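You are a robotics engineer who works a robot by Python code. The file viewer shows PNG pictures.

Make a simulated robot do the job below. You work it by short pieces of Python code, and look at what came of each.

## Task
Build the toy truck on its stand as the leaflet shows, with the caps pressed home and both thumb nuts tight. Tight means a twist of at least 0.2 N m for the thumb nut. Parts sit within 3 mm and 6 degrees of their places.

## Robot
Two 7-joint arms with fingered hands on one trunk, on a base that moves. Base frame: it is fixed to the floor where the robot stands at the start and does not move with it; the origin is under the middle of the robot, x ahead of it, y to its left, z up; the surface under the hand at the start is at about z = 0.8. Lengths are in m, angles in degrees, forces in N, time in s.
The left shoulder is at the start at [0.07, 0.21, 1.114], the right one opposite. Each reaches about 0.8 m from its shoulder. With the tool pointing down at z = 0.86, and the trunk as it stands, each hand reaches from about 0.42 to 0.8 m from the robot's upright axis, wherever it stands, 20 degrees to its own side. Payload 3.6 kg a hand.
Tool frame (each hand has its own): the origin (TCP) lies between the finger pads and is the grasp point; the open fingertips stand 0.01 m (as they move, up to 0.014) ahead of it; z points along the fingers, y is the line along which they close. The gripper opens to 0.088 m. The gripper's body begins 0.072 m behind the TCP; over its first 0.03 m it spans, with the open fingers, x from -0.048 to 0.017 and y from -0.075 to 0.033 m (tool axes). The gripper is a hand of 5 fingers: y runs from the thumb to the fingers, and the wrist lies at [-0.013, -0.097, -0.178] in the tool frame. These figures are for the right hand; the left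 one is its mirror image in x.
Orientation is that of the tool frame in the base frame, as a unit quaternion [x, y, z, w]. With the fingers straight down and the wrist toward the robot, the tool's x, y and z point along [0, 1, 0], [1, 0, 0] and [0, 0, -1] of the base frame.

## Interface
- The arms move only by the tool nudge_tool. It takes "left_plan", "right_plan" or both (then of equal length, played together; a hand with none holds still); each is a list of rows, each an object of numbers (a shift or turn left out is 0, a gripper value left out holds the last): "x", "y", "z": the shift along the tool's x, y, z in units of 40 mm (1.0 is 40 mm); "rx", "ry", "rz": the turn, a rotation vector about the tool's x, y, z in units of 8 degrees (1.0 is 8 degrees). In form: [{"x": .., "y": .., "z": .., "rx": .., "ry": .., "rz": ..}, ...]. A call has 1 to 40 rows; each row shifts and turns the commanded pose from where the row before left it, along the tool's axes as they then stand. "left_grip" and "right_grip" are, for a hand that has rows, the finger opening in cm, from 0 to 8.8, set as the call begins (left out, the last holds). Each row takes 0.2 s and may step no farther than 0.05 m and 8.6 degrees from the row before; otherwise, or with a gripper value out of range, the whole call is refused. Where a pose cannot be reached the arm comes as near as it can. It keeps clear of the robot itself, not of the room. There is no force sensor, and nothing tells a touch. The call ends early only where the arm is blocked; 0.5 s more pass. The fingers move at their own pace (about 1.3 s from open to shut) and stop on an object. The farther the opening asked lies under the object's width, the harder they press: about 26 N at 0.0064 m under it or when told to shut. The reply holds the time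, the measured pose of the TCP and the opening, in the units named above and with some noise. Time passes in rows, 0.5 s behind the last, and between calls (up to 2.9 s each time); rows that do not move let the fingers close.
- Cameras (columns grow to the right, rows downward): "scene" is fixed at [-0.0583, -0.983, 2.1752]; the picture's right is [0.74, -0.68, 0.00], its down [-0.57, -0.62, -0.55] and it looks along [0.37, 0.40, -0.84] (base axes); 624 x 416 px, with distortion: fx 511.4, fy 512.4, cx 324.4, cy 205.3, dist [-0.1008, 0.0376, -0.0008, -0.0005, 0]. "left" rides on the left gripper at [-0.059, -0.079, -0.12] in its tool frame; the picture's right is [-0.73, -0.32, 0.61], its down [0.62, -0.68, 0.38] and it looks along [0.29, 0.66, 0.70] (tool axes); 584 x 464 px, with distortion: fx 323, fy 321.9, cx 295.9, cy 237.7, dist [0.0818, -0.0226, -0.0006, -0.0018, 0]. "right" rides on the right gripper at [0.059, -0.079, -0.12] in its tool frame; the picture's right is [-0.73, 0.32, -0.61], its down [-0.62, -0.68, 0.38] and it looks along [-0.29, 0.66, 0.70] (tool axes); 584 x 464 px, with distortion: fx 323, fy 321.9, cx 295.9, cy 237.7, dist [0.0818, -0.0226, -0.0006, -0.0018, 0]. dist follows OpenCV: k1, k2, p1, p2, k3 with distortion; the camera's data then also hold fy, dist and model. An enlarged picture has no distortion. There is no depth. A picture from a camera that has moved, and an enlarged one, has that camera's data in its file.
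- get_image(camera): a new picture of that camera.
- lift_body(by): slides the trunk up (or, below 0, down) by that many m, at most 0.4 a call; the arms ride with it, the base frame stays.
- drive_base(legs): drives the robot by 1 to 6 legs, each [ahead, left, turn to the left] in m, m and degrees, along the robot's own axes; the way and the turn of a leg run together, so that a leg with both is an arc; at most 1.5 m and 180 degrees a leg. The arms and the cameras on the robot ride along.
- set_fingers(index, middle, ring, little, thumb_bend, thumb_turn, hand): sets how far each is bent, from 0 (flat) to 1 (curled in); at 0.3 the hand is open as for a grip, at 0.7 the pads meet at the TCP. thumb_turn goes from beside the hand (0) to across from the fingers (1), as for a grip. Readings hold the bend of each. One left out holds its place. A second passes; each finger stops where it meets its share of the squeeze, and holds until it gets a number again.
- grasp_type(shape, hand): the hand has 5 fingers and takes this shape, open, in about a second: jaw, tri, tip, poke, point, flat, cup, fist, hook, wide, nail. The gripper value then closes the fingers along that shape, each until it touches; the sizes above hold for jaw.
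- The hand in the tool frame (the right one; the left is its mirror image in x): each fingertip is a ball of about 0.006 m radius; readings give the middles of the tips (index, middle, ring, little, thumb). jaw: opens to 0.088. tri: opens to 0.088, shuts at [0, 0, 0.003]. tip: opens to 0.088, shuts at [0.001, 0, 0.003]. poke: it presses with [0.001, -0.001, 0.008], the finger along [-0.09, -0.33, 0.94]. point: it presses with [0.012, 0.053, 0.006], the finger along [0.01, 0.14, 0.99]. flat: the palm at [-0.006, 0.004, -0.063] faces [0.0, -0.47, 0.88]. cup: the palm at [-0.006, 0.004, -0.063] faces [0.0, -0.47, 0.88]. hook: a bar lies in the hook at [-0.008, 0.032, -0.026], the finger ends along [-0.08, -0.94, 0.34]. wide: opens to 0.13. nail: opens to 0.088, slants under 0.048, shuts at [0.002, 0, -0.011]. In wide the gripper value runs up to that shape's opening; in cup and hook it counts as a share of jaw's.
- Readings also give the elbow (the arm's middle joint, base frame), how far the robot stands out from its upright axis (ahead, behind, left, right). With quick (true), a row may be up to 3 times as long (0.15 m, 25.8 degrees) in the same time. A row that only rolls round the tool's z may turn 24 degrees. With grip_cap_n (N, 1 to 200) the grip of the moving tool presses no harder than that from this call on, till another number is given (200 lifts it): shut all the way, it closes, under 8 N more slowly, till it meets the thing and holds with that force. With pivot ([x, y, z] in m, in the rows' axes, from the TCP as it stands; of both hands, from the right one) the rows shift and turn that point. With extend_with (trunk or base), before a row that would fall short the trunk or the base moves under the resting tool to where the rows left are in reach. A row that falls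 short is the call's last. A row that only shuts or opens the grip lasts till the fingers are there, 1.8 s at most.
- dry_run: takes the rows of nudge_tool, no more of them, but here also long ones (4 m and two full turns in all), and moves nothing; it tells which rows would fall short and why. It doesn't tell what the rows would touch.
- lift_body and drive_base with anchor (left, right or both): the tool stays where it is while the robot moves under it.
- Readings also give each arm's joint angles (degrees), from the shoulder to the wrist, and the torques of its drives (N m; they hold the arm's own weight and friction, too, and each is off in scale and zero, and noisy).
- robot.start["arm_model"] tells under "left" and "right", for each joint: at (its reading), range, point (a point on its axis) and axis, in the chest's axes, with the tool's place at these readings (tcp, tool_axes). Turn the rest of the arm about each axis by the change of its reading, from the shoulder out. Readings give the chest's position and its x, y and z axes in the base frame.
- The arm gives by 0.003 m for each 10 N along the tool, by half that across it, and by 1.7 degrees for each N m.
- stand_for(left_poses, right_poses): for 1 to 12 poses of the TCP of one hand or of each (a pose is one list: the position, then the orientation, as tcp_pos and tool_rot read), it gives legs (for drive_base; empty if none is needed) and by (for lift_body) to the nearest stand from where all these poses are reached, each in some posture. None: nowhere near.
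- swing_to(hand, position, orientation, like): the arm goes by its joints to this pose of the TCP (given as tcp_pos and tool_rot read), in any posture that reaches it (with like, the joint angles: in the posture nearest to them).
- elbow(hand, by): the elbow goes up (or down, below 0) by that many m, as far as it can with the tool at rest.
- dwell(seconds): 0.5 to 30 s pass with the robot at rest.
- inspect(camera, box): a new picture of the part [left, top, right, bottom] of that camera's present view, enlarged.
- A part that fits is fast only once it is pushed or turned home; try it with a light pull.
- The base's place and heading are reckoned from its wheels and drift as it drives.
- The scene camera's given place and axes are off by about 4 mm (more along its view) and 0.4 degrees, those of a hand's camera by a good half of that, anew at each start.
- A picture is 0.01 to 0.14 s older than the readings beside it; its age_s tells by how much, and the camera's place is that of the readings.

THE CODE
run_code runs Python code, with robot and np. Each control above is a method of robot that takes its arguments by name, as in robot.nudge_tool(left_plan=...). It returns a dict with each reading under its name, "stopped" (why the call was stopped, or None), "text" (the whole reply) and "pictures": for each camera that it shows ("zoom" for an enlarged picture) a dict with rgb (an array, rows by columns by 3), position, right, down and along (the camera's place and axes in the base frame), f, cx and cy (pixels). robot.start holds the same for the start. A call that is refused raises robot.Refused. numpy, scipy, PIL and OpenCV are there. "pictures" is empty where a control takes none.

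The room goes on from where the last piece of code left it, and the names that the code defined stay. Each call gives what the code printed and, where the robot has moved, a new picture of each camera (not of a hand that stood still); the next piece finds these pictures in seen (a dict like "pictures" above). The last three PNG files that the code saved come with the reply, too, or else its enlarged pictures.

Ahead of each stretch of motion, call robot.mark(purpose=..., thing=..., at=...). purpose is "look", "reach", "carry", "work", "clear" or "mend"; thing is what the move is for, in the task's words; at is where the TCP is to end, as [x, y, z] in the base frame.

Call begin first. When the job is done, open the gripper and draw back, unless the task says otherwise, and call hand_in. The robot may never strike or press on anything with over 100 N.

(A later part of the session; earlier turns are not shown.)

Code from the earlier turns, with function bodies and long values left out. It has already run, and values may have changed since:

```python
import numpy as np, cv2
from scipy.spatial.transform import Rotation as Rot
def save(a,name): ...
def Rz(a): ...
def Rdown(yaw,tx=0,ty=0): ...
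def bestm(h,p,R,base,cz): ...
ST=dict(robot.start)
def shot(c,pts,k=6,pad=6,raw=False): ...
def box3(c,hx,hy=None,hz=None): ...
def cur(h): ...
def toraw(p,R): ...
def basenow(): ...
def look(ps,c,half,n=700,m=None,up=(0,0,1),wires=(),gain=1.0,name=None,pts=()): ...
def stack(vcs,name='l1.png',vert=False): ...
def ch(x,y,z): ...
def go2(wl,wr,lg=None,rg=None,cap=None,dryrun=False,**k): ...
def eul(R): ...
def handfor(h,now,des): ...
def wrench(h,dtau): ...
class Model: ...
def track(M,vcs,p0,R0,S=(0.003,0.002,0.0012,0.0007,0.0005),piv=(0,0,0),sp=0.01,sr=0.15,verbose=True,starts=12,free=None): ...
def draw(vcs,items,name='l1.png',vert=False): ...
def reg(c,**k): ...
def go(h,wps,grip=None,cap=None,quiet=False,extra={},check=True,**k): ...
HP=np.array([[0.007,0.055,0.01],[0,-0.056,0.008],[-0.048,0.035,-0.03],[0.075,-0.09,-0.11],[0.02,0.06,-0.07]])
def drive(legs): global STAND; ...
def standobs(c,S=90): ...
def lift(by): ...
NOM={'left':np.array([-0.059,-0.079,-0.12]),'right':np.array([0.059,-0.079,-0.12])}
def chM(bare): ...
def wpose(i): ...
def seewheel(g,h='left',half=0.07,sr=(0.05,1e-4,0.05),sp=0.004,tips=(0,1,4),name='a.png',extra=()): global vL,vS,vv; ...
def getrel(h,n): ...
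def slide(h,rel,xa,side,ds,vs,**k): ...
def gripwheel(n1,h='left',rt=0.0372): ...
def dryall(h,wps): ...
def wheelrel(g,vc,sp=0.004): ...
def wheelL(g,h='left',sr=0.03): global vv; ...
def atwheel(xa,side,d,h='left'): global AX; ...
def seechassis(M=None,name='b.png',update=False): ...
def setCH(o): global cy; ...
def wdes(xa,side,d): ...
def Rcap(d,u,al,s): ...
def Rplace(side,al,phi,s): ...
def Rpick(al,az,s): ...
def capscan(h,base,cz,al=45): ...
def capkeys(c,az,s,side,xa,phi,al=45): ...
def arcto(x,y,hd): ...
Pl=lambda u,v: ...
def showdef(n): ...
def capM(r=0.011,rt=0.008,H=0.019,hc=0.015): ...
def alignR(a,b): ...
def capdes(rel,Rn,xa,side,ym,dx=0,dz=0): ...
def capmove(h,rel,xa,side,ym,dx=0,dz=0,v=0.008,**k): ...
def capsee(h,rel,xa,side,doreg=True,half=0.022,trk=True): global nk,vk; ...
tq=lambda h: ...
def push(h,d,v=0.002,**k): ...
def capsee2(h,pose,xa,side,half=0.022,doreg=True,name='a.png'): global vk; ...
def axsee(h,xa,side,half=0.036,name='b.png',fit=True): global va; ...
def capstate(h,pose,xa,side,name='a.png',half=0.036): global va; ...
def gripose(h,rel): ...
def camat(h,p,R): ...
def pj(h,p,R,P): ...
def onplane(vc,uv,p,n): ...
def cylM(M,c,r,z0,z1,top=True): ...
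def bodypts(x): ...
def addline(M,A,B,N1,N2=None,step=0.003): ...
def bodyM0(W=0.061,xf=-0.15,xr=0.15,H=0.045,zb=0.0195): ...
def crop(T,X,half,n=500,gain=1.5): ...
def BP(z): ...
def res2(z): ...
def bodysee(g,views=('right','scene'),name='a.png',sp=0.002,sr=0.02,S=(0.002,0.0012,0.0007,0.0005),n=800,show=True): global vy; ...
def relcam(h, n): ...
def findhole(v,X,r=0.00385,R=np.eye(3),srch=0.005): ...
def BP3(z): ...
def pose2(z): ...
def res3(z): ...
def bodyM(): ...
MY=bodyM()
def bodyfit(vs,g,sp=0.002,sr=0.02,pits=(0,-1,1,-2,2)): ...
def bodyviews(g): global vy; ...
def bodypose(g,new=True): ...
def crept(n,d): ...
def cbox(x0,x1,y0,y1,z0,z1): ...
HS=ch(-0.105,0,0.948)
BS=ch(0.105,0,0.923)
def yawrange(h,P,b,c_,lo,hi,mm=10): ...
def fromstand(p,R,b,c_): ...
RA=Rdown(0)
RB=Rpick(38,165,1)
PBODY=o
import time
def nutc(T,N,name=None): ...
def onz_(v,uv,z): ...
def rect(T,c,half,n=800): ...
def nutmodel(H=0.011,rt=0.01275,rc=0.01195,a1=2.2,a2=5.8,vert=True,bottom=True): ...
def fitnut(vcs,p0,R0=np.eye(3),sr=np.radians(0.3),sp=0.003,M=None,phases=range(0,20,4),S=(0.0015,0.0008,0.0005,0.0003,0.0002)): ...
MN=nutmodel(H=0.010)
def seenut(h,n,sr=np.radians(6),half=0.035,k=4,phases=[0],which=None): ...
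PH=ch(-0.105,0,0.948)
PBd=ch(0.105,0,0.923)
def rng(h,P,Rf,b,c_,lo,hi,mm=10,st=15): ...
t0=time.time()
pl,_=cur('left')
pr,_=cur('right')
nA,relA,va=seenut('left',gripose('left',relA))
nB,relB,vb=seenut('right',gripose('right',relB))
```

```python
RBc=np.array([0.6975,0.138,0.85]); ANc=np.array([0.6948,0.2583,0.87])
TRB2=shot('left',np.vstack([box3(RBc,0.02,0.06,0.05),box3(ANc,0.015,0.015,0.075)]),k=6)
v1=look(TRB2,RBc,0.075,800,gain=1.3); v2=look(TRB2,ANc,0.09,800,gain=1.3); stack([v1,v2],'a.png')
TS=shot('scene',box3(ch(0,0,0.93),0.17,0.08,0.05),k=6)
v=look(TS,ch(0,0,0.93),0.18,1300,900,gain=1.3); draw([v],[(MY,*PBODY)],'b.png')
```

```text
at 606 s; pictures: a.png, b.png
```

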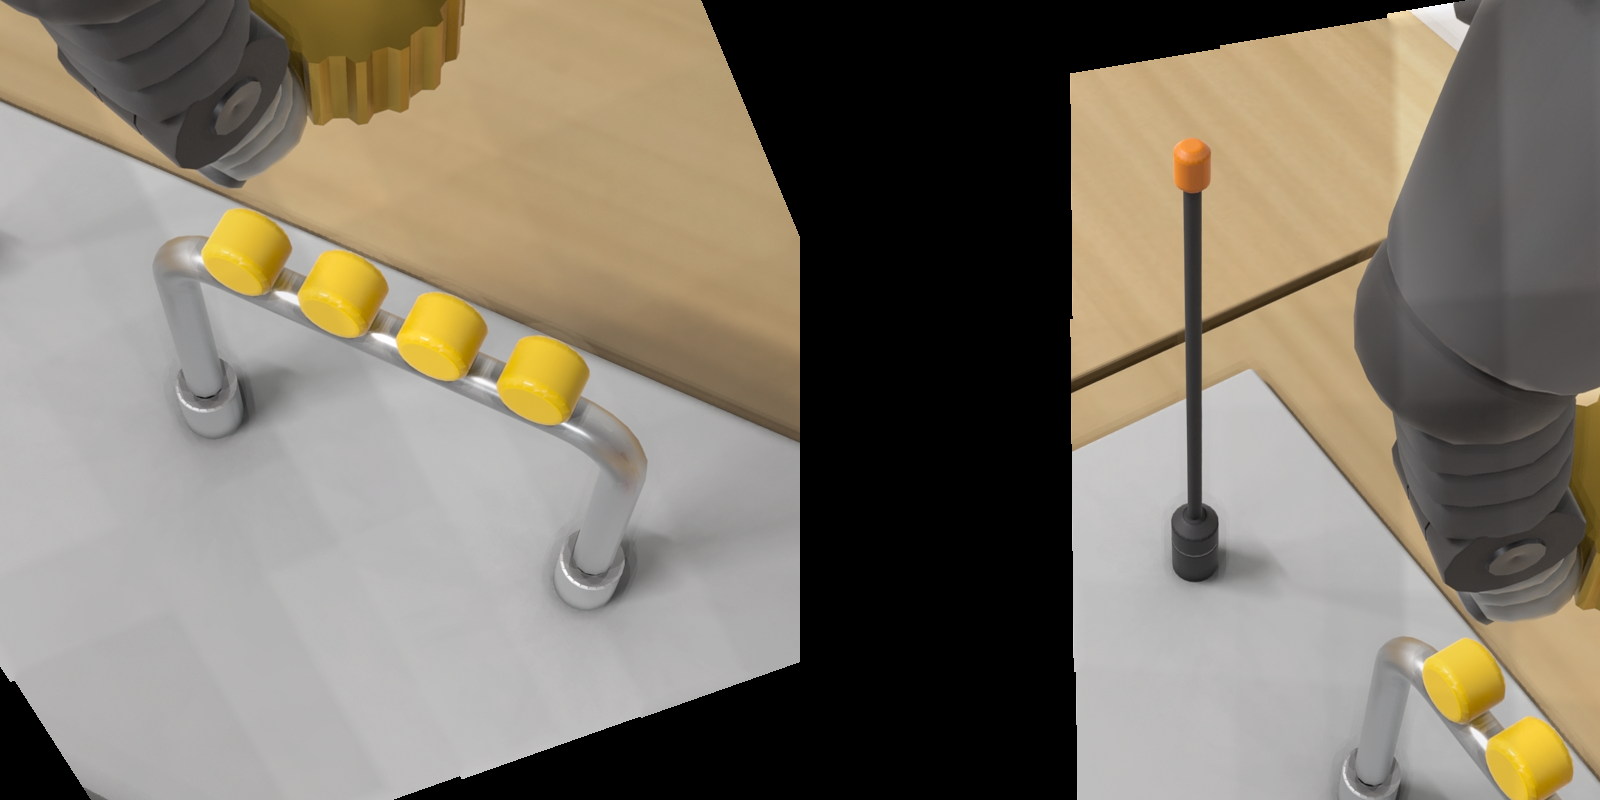

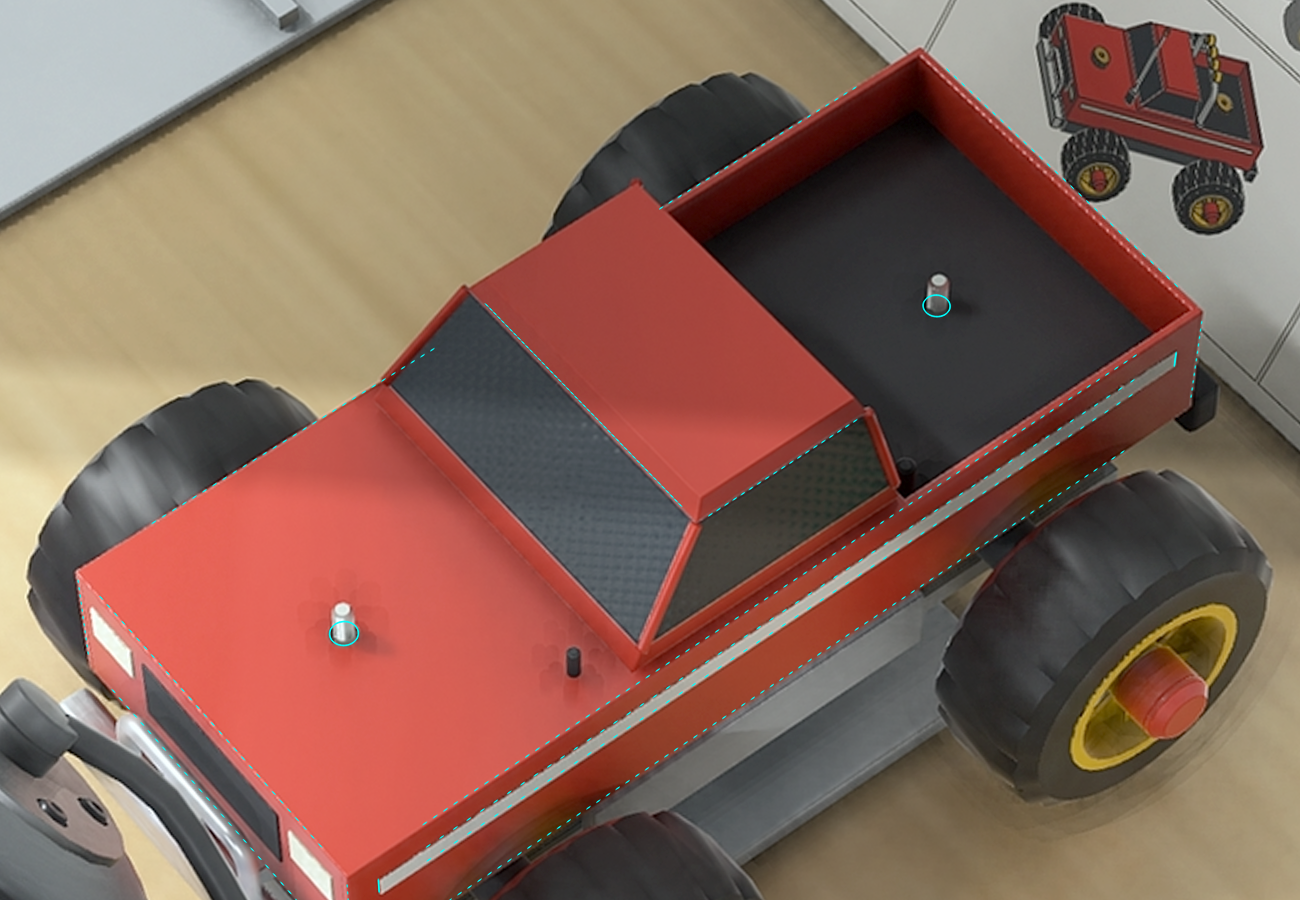

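```python
def bd(x,y,z): return PBODY[0]+PBODY[1]@np.array([x,y,z])
print(bd(0.105,0,0.021),bd(-0.105,0,0.046),BS,HS)
b_,c_=basenow()
for P in [(0.55,-0.52,1.03),(0.55,-0.50,1.05),(0.52,-0.50,1.04),(0.58,-0.52,1.04)]:
    for az in (200,215,230,245):
        R=Rpick(38,az,1); print(P,az,'m',round(bestm('right',np.array(P),R,b_,c_)),pj('right',np.array(P),R,[BS,HS,[0.69,-0.3,0.85]]),(np.array(P)+R@NOM['right']).round(3))
for y in (45,30,15,0): print(y,bestm('left',PBd,Rdown(y),b_,c_),bestm('left',PBd+[0,0,0.08],Rdown(y),b_,c_))
for y in (-105,-120,-135,-150): print(y,bestm('left',PBd,Rdown(y),b_,c_))
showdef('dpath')
```

```text
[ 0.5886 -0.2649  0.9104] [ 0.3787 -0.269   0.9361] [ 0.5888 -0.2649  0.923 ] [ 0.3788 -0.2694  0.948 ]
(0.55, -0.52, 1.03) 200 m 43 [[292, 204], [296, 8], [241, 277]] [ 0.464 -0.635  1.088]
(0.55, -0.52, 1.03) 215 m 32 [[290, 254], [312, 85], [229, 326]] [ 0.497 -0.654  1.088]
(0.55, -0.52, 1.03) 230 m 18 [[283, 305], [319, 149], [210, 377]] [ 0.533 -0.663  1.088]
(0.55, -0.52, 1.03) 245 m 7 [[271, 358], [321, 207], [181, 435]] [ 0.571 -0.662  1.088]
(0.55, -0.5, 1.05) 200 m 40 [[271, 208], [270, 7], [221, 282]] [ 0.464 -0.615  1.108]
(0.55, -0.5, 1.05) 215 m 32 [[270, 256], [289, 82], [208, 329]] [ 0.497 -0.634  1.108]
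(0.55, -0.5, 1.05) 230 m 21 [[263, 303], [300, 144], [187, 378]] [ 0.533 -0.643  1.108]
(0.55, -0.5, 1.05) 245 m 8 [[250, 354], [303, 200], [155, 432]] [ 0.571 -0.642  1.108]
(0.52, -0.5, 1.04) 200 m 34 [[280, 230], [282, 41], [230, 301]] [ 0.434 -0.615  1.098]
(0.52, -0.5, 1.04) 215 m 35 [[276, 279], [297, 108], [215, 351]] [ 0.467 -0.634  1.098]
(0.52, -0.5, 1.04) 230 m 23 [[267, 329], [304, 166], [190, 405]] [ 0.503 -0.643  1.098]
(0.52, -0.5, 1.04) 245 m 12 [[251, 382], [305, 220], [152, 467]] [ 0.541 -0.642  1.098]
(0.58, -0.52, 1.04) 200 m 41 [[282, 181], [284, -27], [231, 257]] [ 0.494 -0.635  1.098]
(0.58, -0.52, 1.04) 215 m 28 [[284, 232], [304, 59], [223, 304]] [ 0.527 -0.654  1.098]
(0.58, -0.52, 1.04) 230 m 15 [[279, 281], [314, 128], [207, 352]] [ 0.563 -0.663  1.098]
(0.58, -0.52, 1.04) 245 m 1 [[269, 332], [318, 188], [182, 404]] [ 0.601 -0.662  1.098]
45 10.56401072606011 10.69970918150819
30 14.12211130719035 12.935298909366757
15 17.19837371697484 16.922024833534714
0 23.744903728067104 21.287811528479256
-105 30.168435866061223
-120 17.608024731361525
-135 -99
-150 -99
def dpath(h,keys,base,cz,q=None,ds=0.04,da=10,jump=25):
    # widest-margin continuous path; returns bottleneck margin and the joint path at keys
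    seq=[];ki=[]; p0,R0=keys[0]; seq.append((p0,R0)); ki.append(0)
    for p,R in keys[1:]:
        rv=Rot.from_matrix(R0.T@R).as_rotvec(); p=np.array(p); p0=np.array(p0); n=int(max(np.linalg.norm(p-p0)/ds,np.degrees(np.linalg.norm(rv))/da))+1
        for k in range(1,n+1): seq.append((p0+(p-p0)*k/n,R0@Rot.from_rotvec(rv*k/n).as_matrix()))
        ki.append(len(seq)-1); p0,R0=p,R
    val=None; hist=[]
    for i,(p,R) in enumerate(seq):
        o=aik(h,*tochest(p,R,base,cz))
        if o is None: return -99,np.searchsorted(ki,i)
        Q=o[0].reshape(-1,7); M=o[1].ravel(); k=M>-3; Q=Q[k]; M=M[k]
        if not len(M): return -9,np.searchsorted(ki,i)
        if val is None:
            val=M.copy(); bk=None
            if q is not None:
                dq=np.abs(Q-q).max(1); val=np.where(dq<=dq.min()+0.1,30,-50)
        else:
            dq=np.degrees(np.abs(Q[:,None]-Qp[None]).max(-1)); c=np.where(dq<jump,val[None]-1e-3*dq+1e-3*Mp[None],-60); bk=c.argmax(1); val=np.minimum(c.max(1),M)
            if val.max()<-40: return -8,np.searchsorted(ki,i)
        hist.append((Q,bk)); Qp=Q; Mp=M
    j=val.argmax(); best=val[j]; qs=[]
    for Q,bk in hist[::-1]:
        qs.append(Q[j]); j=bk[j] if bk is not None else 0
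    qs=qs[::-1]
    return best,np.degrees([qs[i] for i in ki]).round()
at 606 s; pictures: none, as the robot has not moved
```

```python
def nutto(h,rel,top,yawR):
    # hand pose (view frame) that puts the nut upright with its top centre at 'top'; yawR: nominal hand orientation
    a=yawR@rel[1][:,2]; R=Rot.from_rotvec(np.cross(a,[0,0,1.])/max(1e-9,np.linalg.norm(np.cross(a,[0,0,1.])))*np.arccos(np.clip(a[2],-1,1))).as_matrix()@yawR
    return np.array(top)-R@rel[0],R
BS=np.r_[bd(0.105,0,0.021)[:2],0.922]; HS=np.r_[bd(-0.105,0,0.046)[:2],0.947]
pL,RL=nutto('left',relA,BS+[0,0,0.013+0.022],Rdown(40)); print(pL,eul(RL))
wl=[(np.array([0.60,-0.17,1.0]),Rdown(30),0.04),(pL+[0,0.005,0.03],RL,0.03),(pL,RL,0.015)]
stroke=[(pL+[0,0,-0.022],RL,0.01)]+[(pL+[0,0,-0.022],Rz(-a)@RL,0.02) for a in (40,80,120,160)]
dryall('left',wl+stroke)
wr=[(np.array([0.55,-0.50,1.06]),Rpick(38,200,1),0.03)]
go2(wl,wr,dryrun=True)
```

```text
[ 0.5866 -0.2656  0.9557] [178.67  -1.29 130.01]
38 rows: every row is in reach | left fingertips at the last pose, as now bent (base frame): [[0.575, -0.276, 0.931], [0.588, -0.283, 0.932], [0.608, -0.273, 0.99], [0.617, -0.277, 0.995], [0.598, -0.254, 0.932]]
16 every row is in reach
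left fingertips at the last pose, as now bent (base frame): [[0.605, -0.263, 0.953], [0.594, -0.252, 0.953], [0.573, -0.254, 1.011], [0.565, -0.248, 1.016], [0.575, -0.276, 0.953]]
right fingertips at the last pose, as now bent (base frame): [[0.548, -0.484, 1.058], [0.528, -0.51, 1.103], [0.536, -0.509, 1.117], [0.541, -0.508, 1.126], [0.558, -0.514, 1.059]]
at 606 s; pictures: scene
```

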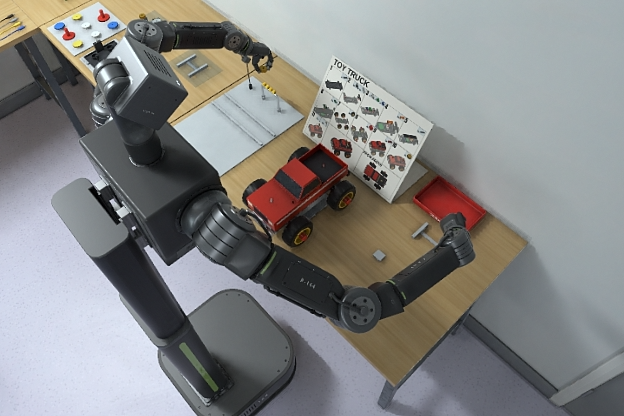

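```python
robot.mark(purpose='carry',thing='thumb nut for the bed',at=[float(v) for v in toraw(pL-[0,0,0.022],RL)[0]])
go2(wl,wr)
for c in ('left','right'):
    try: reg(c)
    except Exception as e: print(c,e)
nA,relA,va=seenut('left',gripose('left',relA),half=0.05)
T=shot('right',box3(BS,0.07,0.07,0.04),k=6); vb=look(T,BS+[0,0,0.01],0.06,700,gain=1.5); draw([vb],[(MY,*PBODY),(MN,*nA)])
stack([va,vb],'a.png')
```

```text
left t 610.6 at [ 0.5834 -0.2643  0.9559] err mm [-3.1  1.4  0.2] deg [-0.14  0.04 -0.09] grip 0.0173 q [87.3, 0.1, -125.6, 79.5, 61.0, -78.2, 132.2] cz 1.3304
right t 610.6 at [ 0.5502 -0.4992  1.0617] err mm [0.2 0.8 1.7] deg [-0.24 -0.16 -0.28] grip 0.0217 q [24.4, 56.3, -27.0, 106.1, -83.5, 61.8, 79.4] cz 1.3304
_tmp 136 leaflet points
reg left [ 1.88  0.69 -1.12 -0.01  0.02  0.05] cost 11.3
_tmp 129 leaflet points
reg right [-1.84  0.45 -1.47 -0.03 -0.06  0.02] cost 12.0
track dp [ 0.2 -1.6  0.1] +- [0.3 0.8 1. ] drot [ 1.9  0.8 -0.6] +- [1.  1.2 0.7] score [0.67]
left nut [ 0.586  -0.2681  0.9574] axis [ 0.8 -1.9] rel [-2.1  1.2 -1.5] [-0.012  0.012 -1.   ] w 0.0173
at 611 s; pictures: scene, right, left, l1.png, a.png
```

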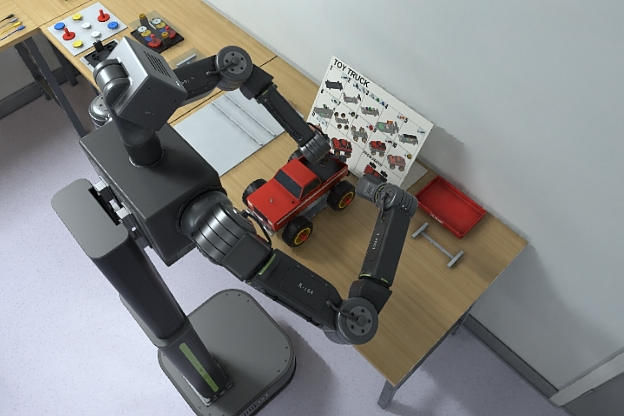

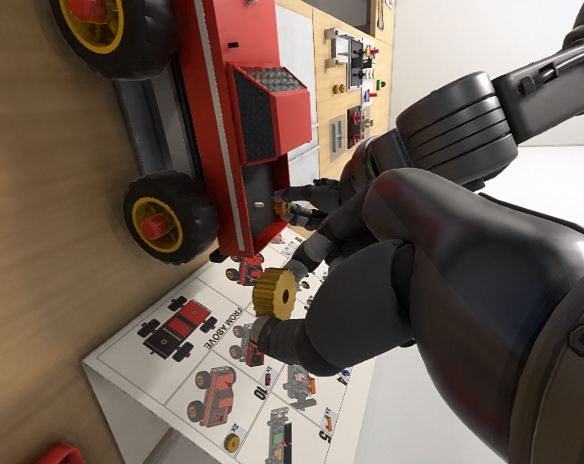

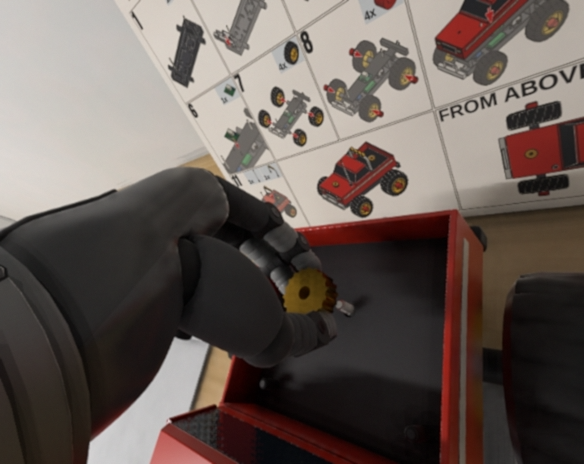

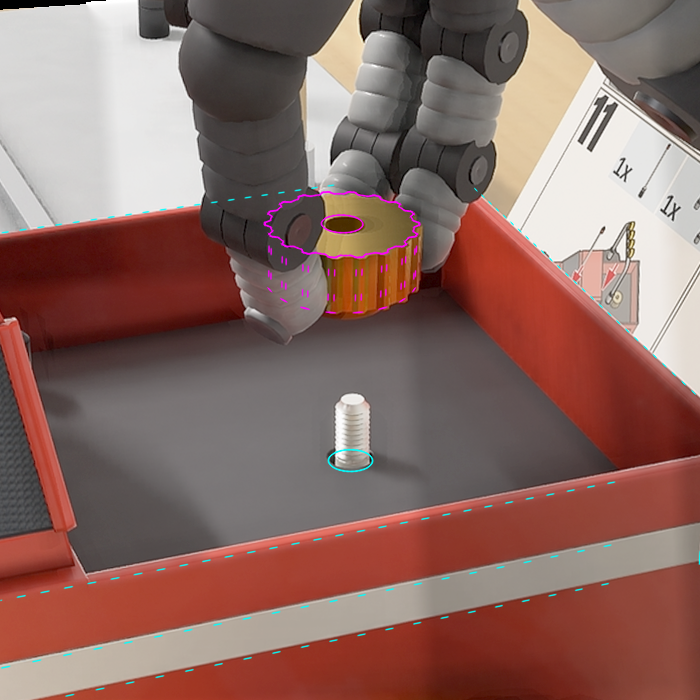

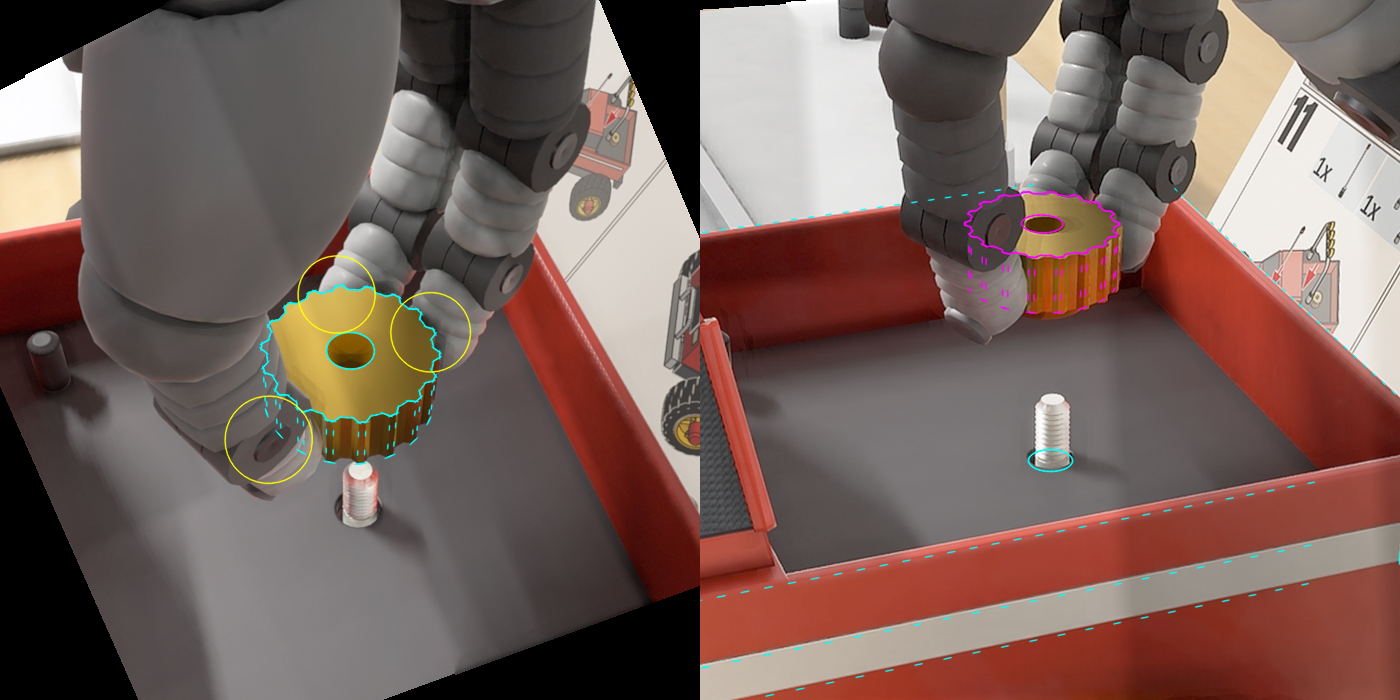

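```python
MS=Model().ring((0,0,0),0.00195,2,1,20); MS.tube((0,0,-0.0105),(0,0,-0.002),0.003,8)
def twoview(c,half=0.02,cams=('left','right'),k=6,n=700):
    return [look(shot(h,box3(c,half*1.1),k=k if h!='left' else 5),c,half,n,gain=1.3) for h in cams]
vs=twoview(BS-[0,0,0.004],0.012)
sB=track(MS,vs,BS,np.eye(3),sp=0.003,sr=np.radians(0.2),S=(0.0015,0.001,0.0005,0.0003)); print(sB[0].round(4))
draw(vs,[(MS,*sB)],'a.png')
vs=twoview(nA[0]-[0,0,0.004],0.018)
nA=fitnut(vs,nA[0],nA[1],sr=np.radians(5),phases=[0]); print(nA[0].round(4),np.degrees(nA[1][:2,2]).round(1)); relA=getrel('left',nA); print(relA[0]*1e3,relA[1][:,2])
draw(vs,[(MN,*nA)],'b.png')
```

```text
track dp [ 0.1 -0.1  0.6] +- [0.2 0.5 0.4] drot [-0. -0.  0.] +- [0.4 0.4 0.4] score [0.81 0.89]
[ 0.5887 -0.265   0.9226]
track dp [ 0.2  0.3 -0.4] +- [0.1 0.2 0.2] drot [ 0.1 -0.   0.3] +- [0.5 0.8 0.7] score [0.68 0.51]
[ 0.5862 -0.2679  0.957 ] [ 0.8 -2. ]
[-2.0432  1.5392 -1.0887] [-0.0134  0.0102 -0.9999]
at 611 s; pictures: a.png, b.png
```

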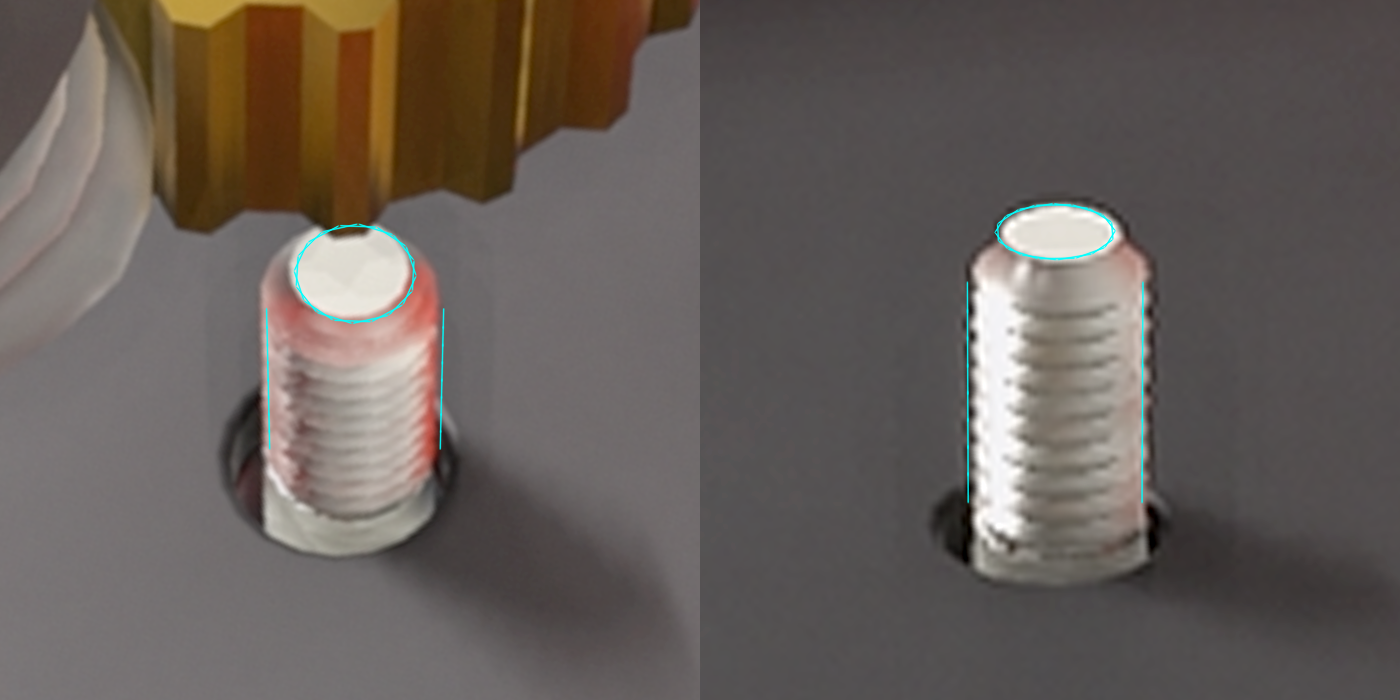

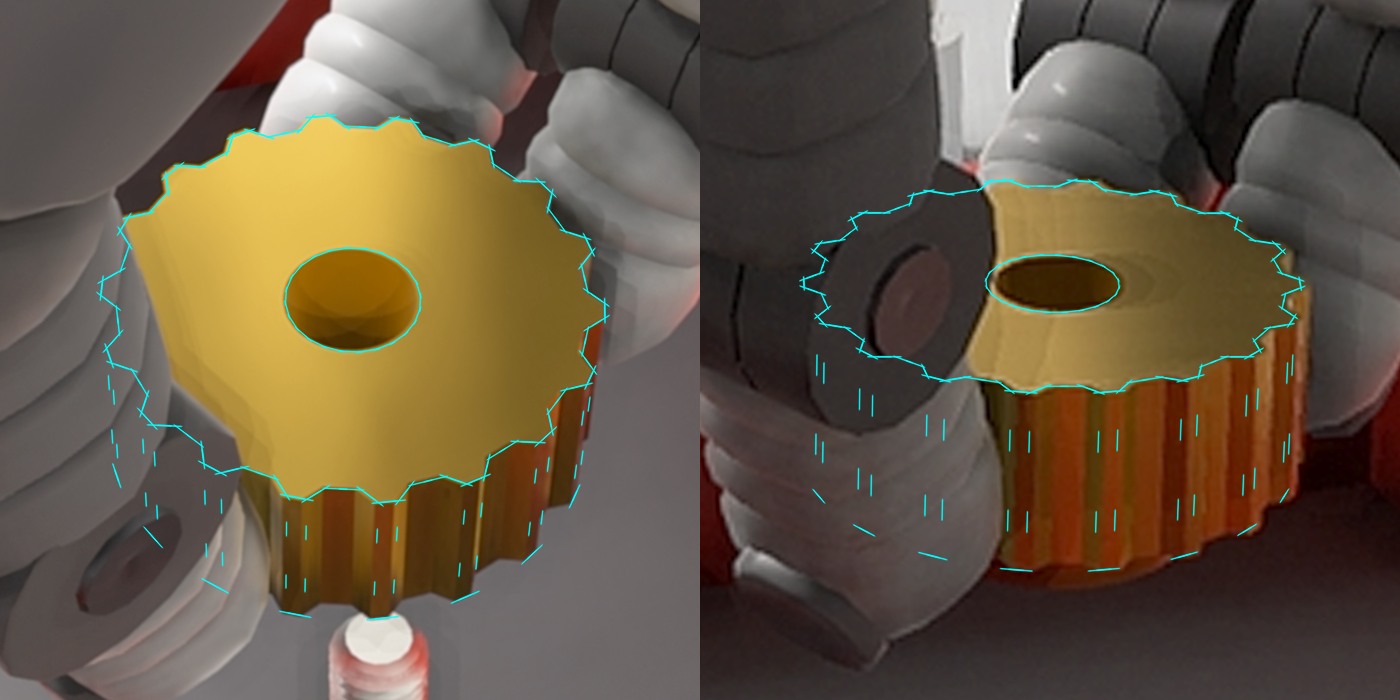

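```python
BS=sB[0].copy()
def upright(n):
    a=n[1][:,2]; k=np.cross(a,[0,0,1.]); s=np.linalg.norm(k)
    return (Rot.from_rotvec(k/max(s,1e-9)*np.arcsin(min(s,1))).as_matrix())@n[1]
des=(BS+[0,0,0.013+0.0025],upright(nA))
p,R=handfor('left',nA,des)
go('left',[(p+[0,0,0.008],R,0.008),(p,R,0.004)])
def nut2(h,n,other,name='b.png',sr=np.radians(4),phases=[0],stud=None,regs=True):
    if regs:
        try: reg(h)
        except Exception as e: print('reg',e)
    vs=twoview(n[0]-[0,0,0.006],0.02,cams=(h,)+tuple(other))
    n=fitnut(vs,n[0],n[1],sr=sr,phases=phases)
    bot=n[0]-0.013*n[1][:,2]
    if stud is not None: print('nut bottom - stud tip mm',((bot-stud)*1e3).round(2),'tilt',np.degrees(n[1][:2,2]).round(1),'rib phase',round(np.degrees(np.arctan2(n[1][1,0],n[1][0,0])),1))
    rel=getrel(h,n); print('rel',(rel[0]*1e3).round(1),rel[1][:,2].round(3),'w',ST[h+'_grip_width'])
    draw(vs,[(MN,*n)]+([(MS,stud,np.eye(3))] if stud is not None else []),name)
    return n,rel
nA,relA=nut2('left',des,('right',),stud=BS)
t0L=np.mean([tq('left')],0)
```

```text
left t 612.2 at [ 0.5874 -0.2619  0.936 ] err mm [-1.7  0.9 -0.7] deg [ 0.03  0.27 -0.01] grip 0.0173 q [86.1, 0.4, -127.5, 78.6, 59.7, -74.7, 134.1] cz 1.3294
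_tmp 124 leaflet points
reg left [ 0.71  0.59 -2.48  0.04 -0.04  0.06] cost 14.1
track dp [-1.  -3.4  4.2] +- [0.1 0.2 0.2] drot [-1.6  0.8  0.2] +- [0.6 0.9 0.7] score [0.61 0.44]
nut bottom - stud tip mm [-1.19 -3.75  6.75] tilt [0.8 1.6] rib phase 43.6
rel [-3.1 -1.5 -5.7] [-0.001  0.039 -0.999] w 0.0173
at 612 s; pictures: scene, left, b.png
```

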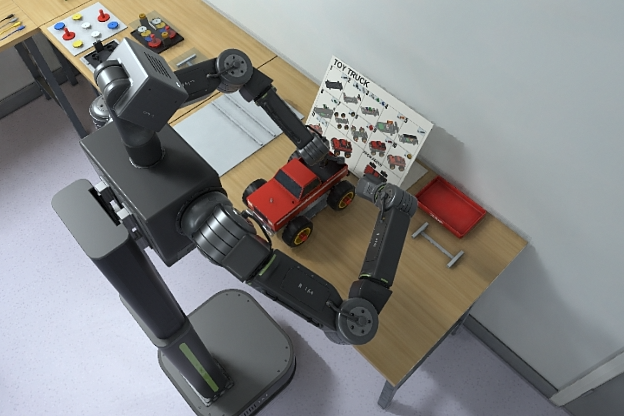

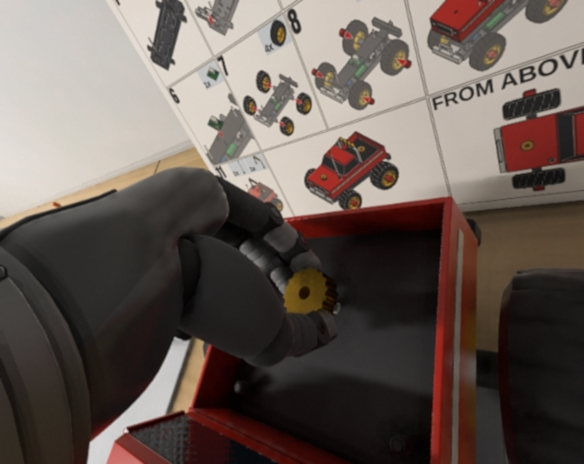

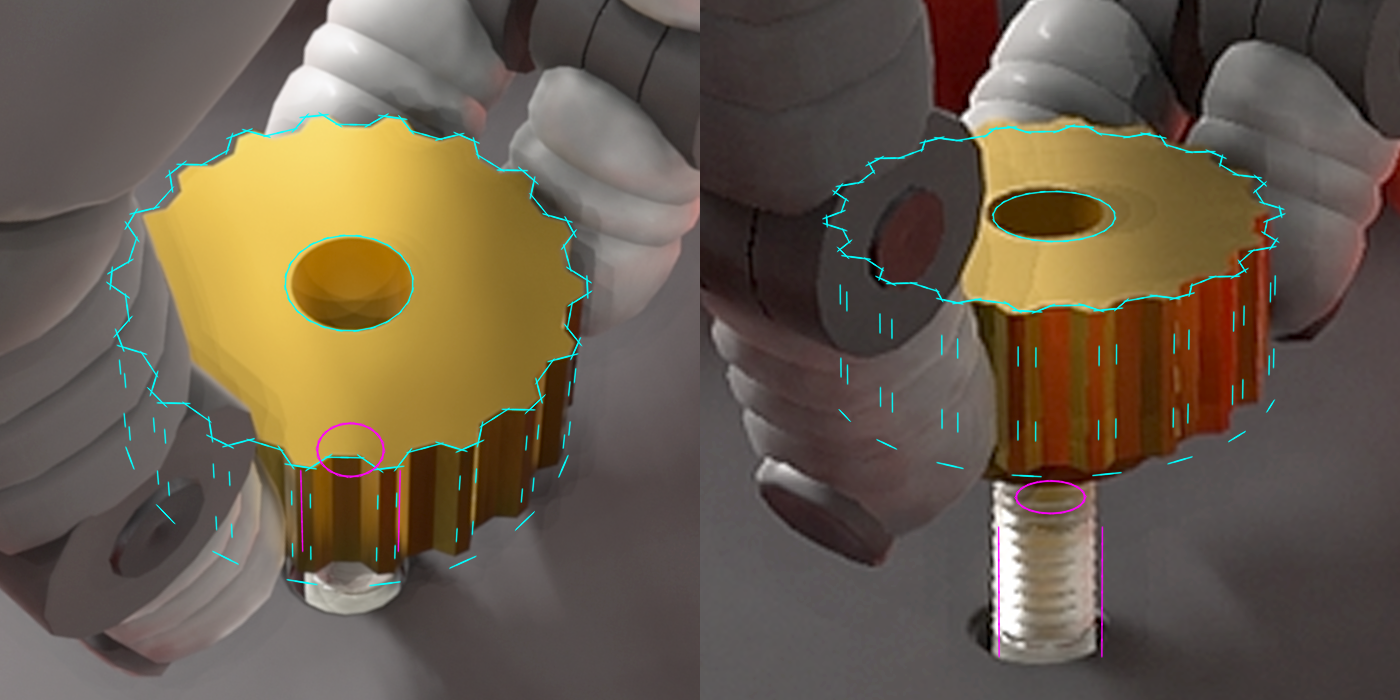

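```python
def nut2(h,n,other,name='b.png',sr=np.radians(4),phases=[0],stud=None,regs=True):
    if regs:
        for c in (h,)+tuple(other):
            if c!='scene':
                try: reg(c)
                except Exception as e: print('reg',e)
    vs=twoview(n[0]-[0,0,0.008],0.022,cams=(h,)+tuple(other))
    n=fitnut(vs,n[0],n[1],sr=sr,phases=phases)
    bot=n[0]-0.013*n[1][:,2]
    if stud is not None: print('nut bottom - stud tip mm',((bot-stud)*1e3).round(2),'tilt',np.degrees(n[1][:2,2]).round(1),'rib phase',round(np.degrees(np.arctan2(n[1][1,0],n[1][0,0])),1))
    rel=getrel(h,n); print('rel',(rel[0]*1e3).round(1),rel[1][:,2].round(3),'w',ST[h+'_grip_width'])
    draw(vs,[(MN,*n)]+([(MS,stud,np.eye(3))] if stud is not None else []),name)
    return n,rel
nA,relA=nut2('left',des,('right',),stud=BS)
```

```text
_tmp 130 leaflet points
reg right [-1.85  0.41 -1.46 -0.02 -0.06  0.02] cost 12.0
track dp [ 0.1 -0.3  0.2] +- [0.1 0.2 0.2] drot [ 0.1  0.1 -0.1] +- [0.5 0.7 0.5] score [0.68 0.6 ]
nut bottom - stud tip mm [ 0.07 -0.26  2.75] tilt [ 0.1 -0.1] rib phase 43.3
rel [-1.4  1.3 -1.7] [-0.016  0.01  -1.   ] w 0.0173
at 612 s; pictures: b.png
```

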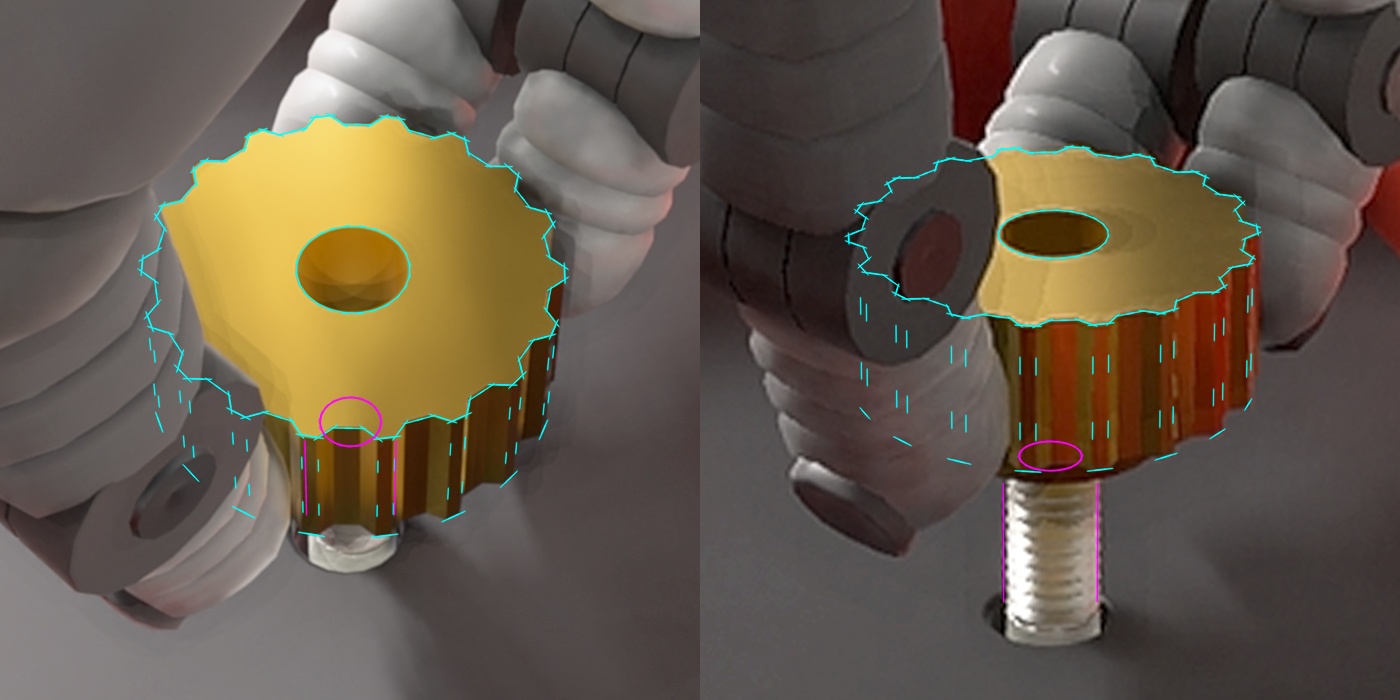

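```python
robot.mark(purpose='work',thing='thumb nut on the bed stud',at=[float(v) for v in toraw(cur('left')[0]-[0,0,0.012],cur('left')[1])[0]])
t0L=tq('left')
p,R=cur('left'); go('left',[(p+[0,0.0002,-0.006],R,0.0015)],check=False)
print('F',wrench('left',tq('left')-t0L))
nA,relA=nut2('left',(nA[0]+[0,0,-0.005],nA[1]),('right',),stud=BS)
```

```text
left t 613.9 at [ 0.5864 -0.2617  0.931 ] err mm [-2.7  1.   0.3] deg [ 0.03  0.27 -0.01] grip 0.0175 q [85.3, 0.1, -127.6, 77.6, 59.3, -74.3, 134.0] cz 1.3295
F [-0.9 -0.3  1.1]
_tmp 120 leaflet points
reg left [ 1.76  0.47 -1.09  0.01  0.01  0.06] cost 9.6
_tmp 130 leaflet points
reg right [-1.81  0.4  -1.5  -0.02 -0.06  0.02] cost 11.9
track dp [ 0.1  0.4 -0.3] +- [0.1 0.2 0.2] drot [-0.7 -0.8  1.1] +- [0.5 0.7 0.6] score [0.67 0.56]
nut bottom - stud tip mm [ 0.32 -0.07 -2.54] tilt [-0.7  0.6] rib phase 44.4
rel [-1.   1.3 -1.6] [ 0.002  0.008 -1.   ] w 0.0175
at 614 s; pictures: scene, left, b.png
```

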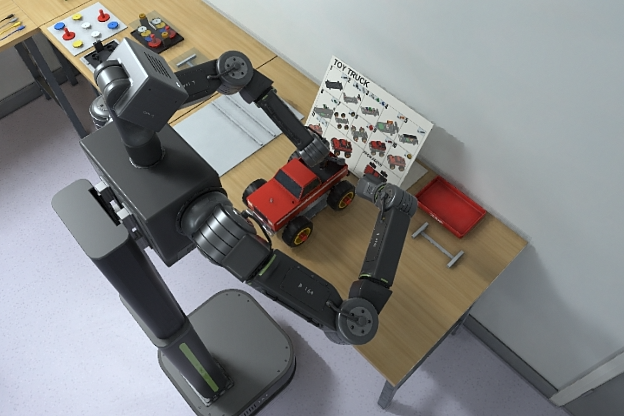

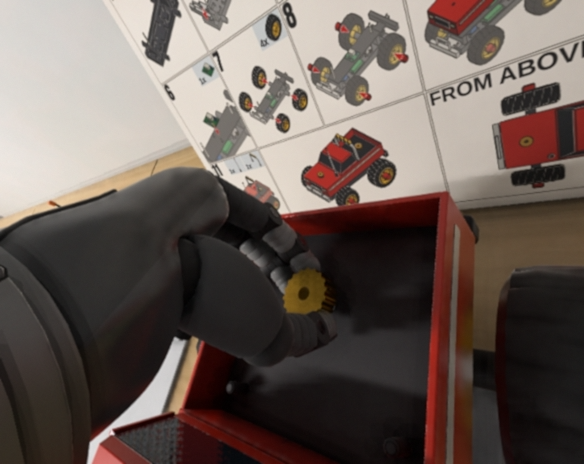

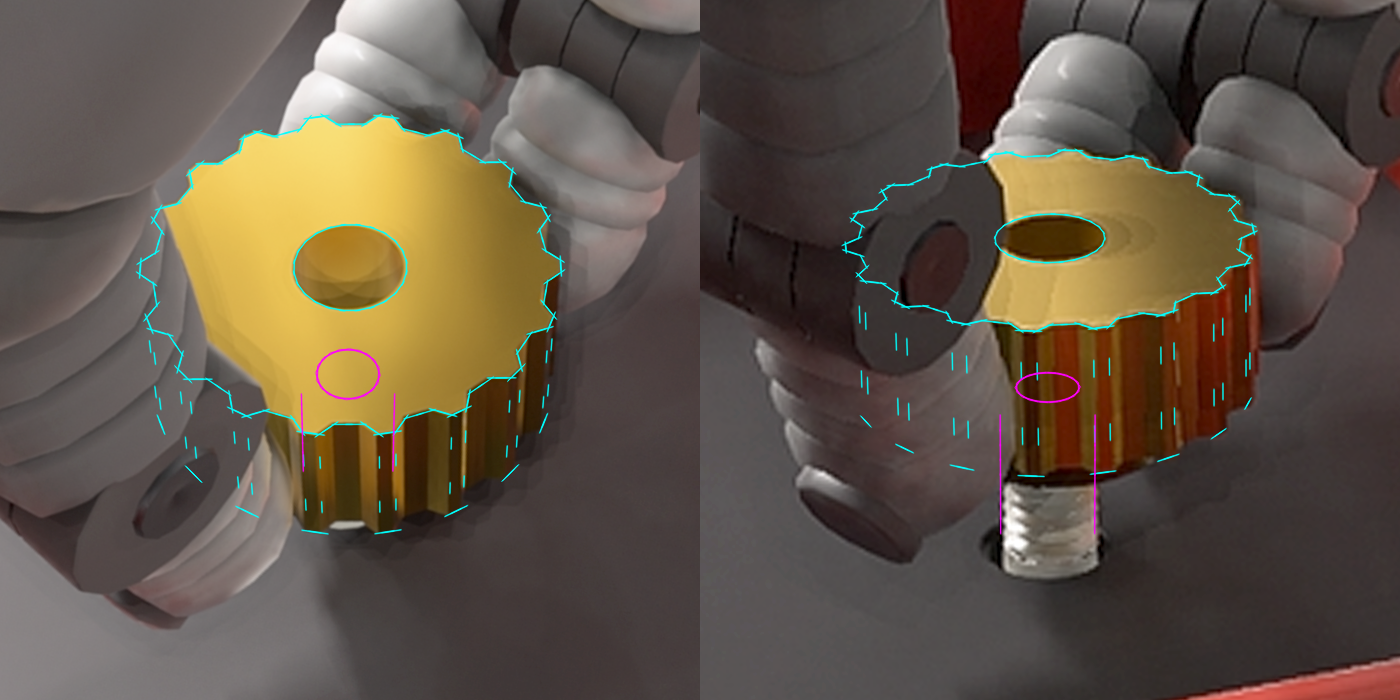

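```python
p,R=cur('left'); go('left',[(p+[-0.0002,0,-0.003],R,0.0015)],check=False)
print('F',wrench('left',tq('left')-t0L))
nA,relA=nut2('left',(nA[0]+[0,0,-0.0015],nA[1]),('right',),stud=BS)
```

```text
left t 614.8 at [ 0.5864 -0.2627  0.9279] err mm [-2.5  0.   0.2] deg [ 0.03  0.27 -0.01] grip 0.0175 q [85.0, 0.0, -127.7, 77.5, 59.0, -74.3, 134.2] cz 1.3294
F [-0.8 -0.5 -0.2]
_tmp 117 leaflet points
reg left [ 1.59  0.14 -2.17  0.03  0.    0.03] cost 13.7
_tmp 132 leaflet points
reg right [-1.86  0.44 -1.52 -0.03 -0.06  0.02] cost 12.5
track dp [-0.6  0.2 -1.2] +- [0.1 0.2 0.2] drot [-0.2  0.1  0.8] +- [0.5 0.8 0.6] score [0.62 0.57]
nut bottom - stud tip mm [-0.29  0.09 -5.24] tilt [-0.6  0.8] rib phase 45.3
rel [-1.1  1.5 -1.5] [ 0.003  0.011 -1.   ] w 0.0175
at 615 s; pictures: scene, b.png
```

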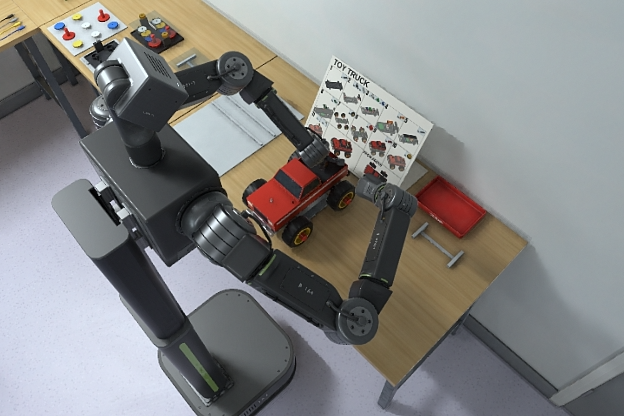

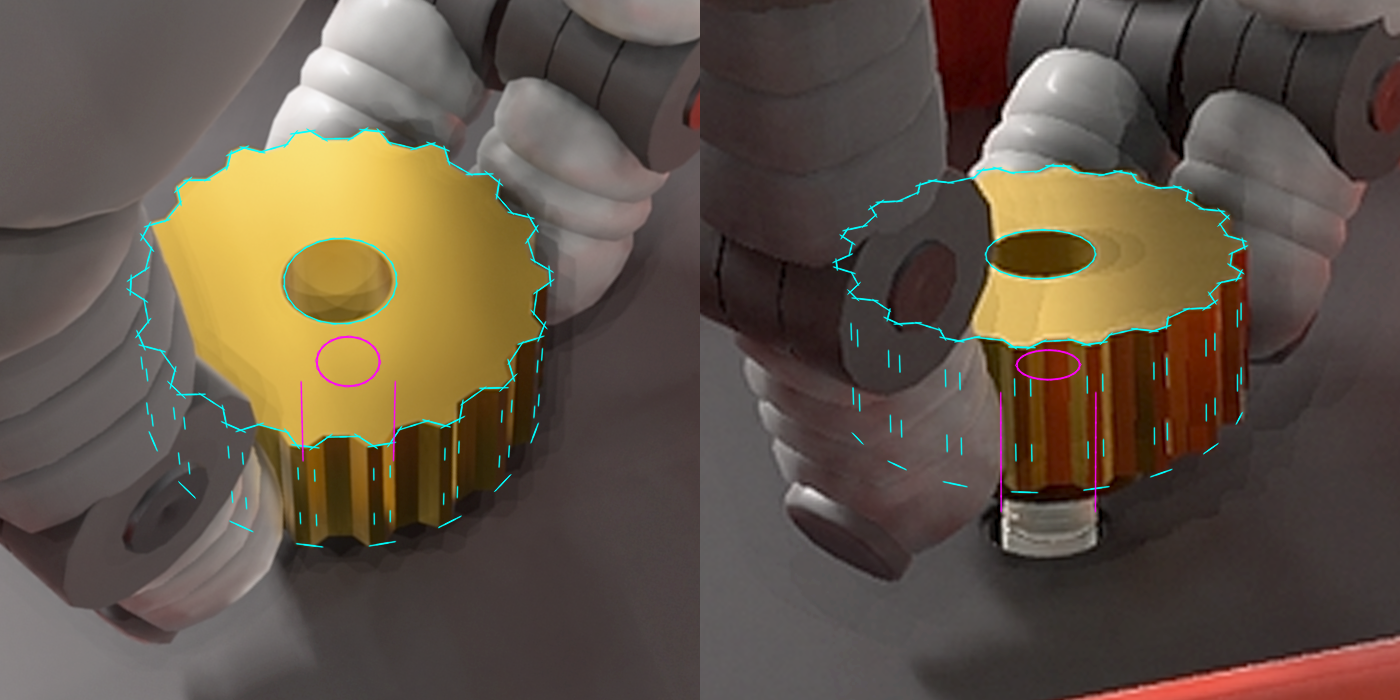

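```python
p,R=cur('left'); go('left',[(p+[0.0002,0,-0.0045],R,0.0015)],check=False)
print('F',wrench('left',tq('left')-t0L))
nA,relA=nut2('left',(nA[0]+[0,0,-0.003],nA[1]),('right',),stud=BS)
```

```text
left t 615.9 at [ 0.5862 -0.262   0.9259] err mm [-2.9  0.7  2.7] deg [ 0.13  0.22 -0.01] grip 0.0177 q [84.5, -0.3, -127.8, 76.5, 58.9, -74.1, 133.9] cz 1.3284
F [ 0.6 -2.1 -5.8]
_tmp 116 leaflet points
reg left [ 2.17  1.58 -2.59 -0.01  0.02  0.07] cost 25.1
_tmp 129 leaflet points
reg right [-0.65  0.38 -1.88 -0.09  0.03  0.03] cost 10.2
track dp [ 0.5 -0.3  1.3] +- [0.1 0.2 0.2] drot [ 1.2  0.8 -0.7] +- [0.5 0.7 0.6] score [0.66 0.57]
nut bottom - stud tip mm [-0.01  0.05 -6.9 ] tilt [ 0.2 -0.4] rib phase 44.6
rel [-0.9  1.5 -2.4] [-0.021  0.008 -1.   ] w 0.0177
at 616 s; pictures: scene, b.png
```

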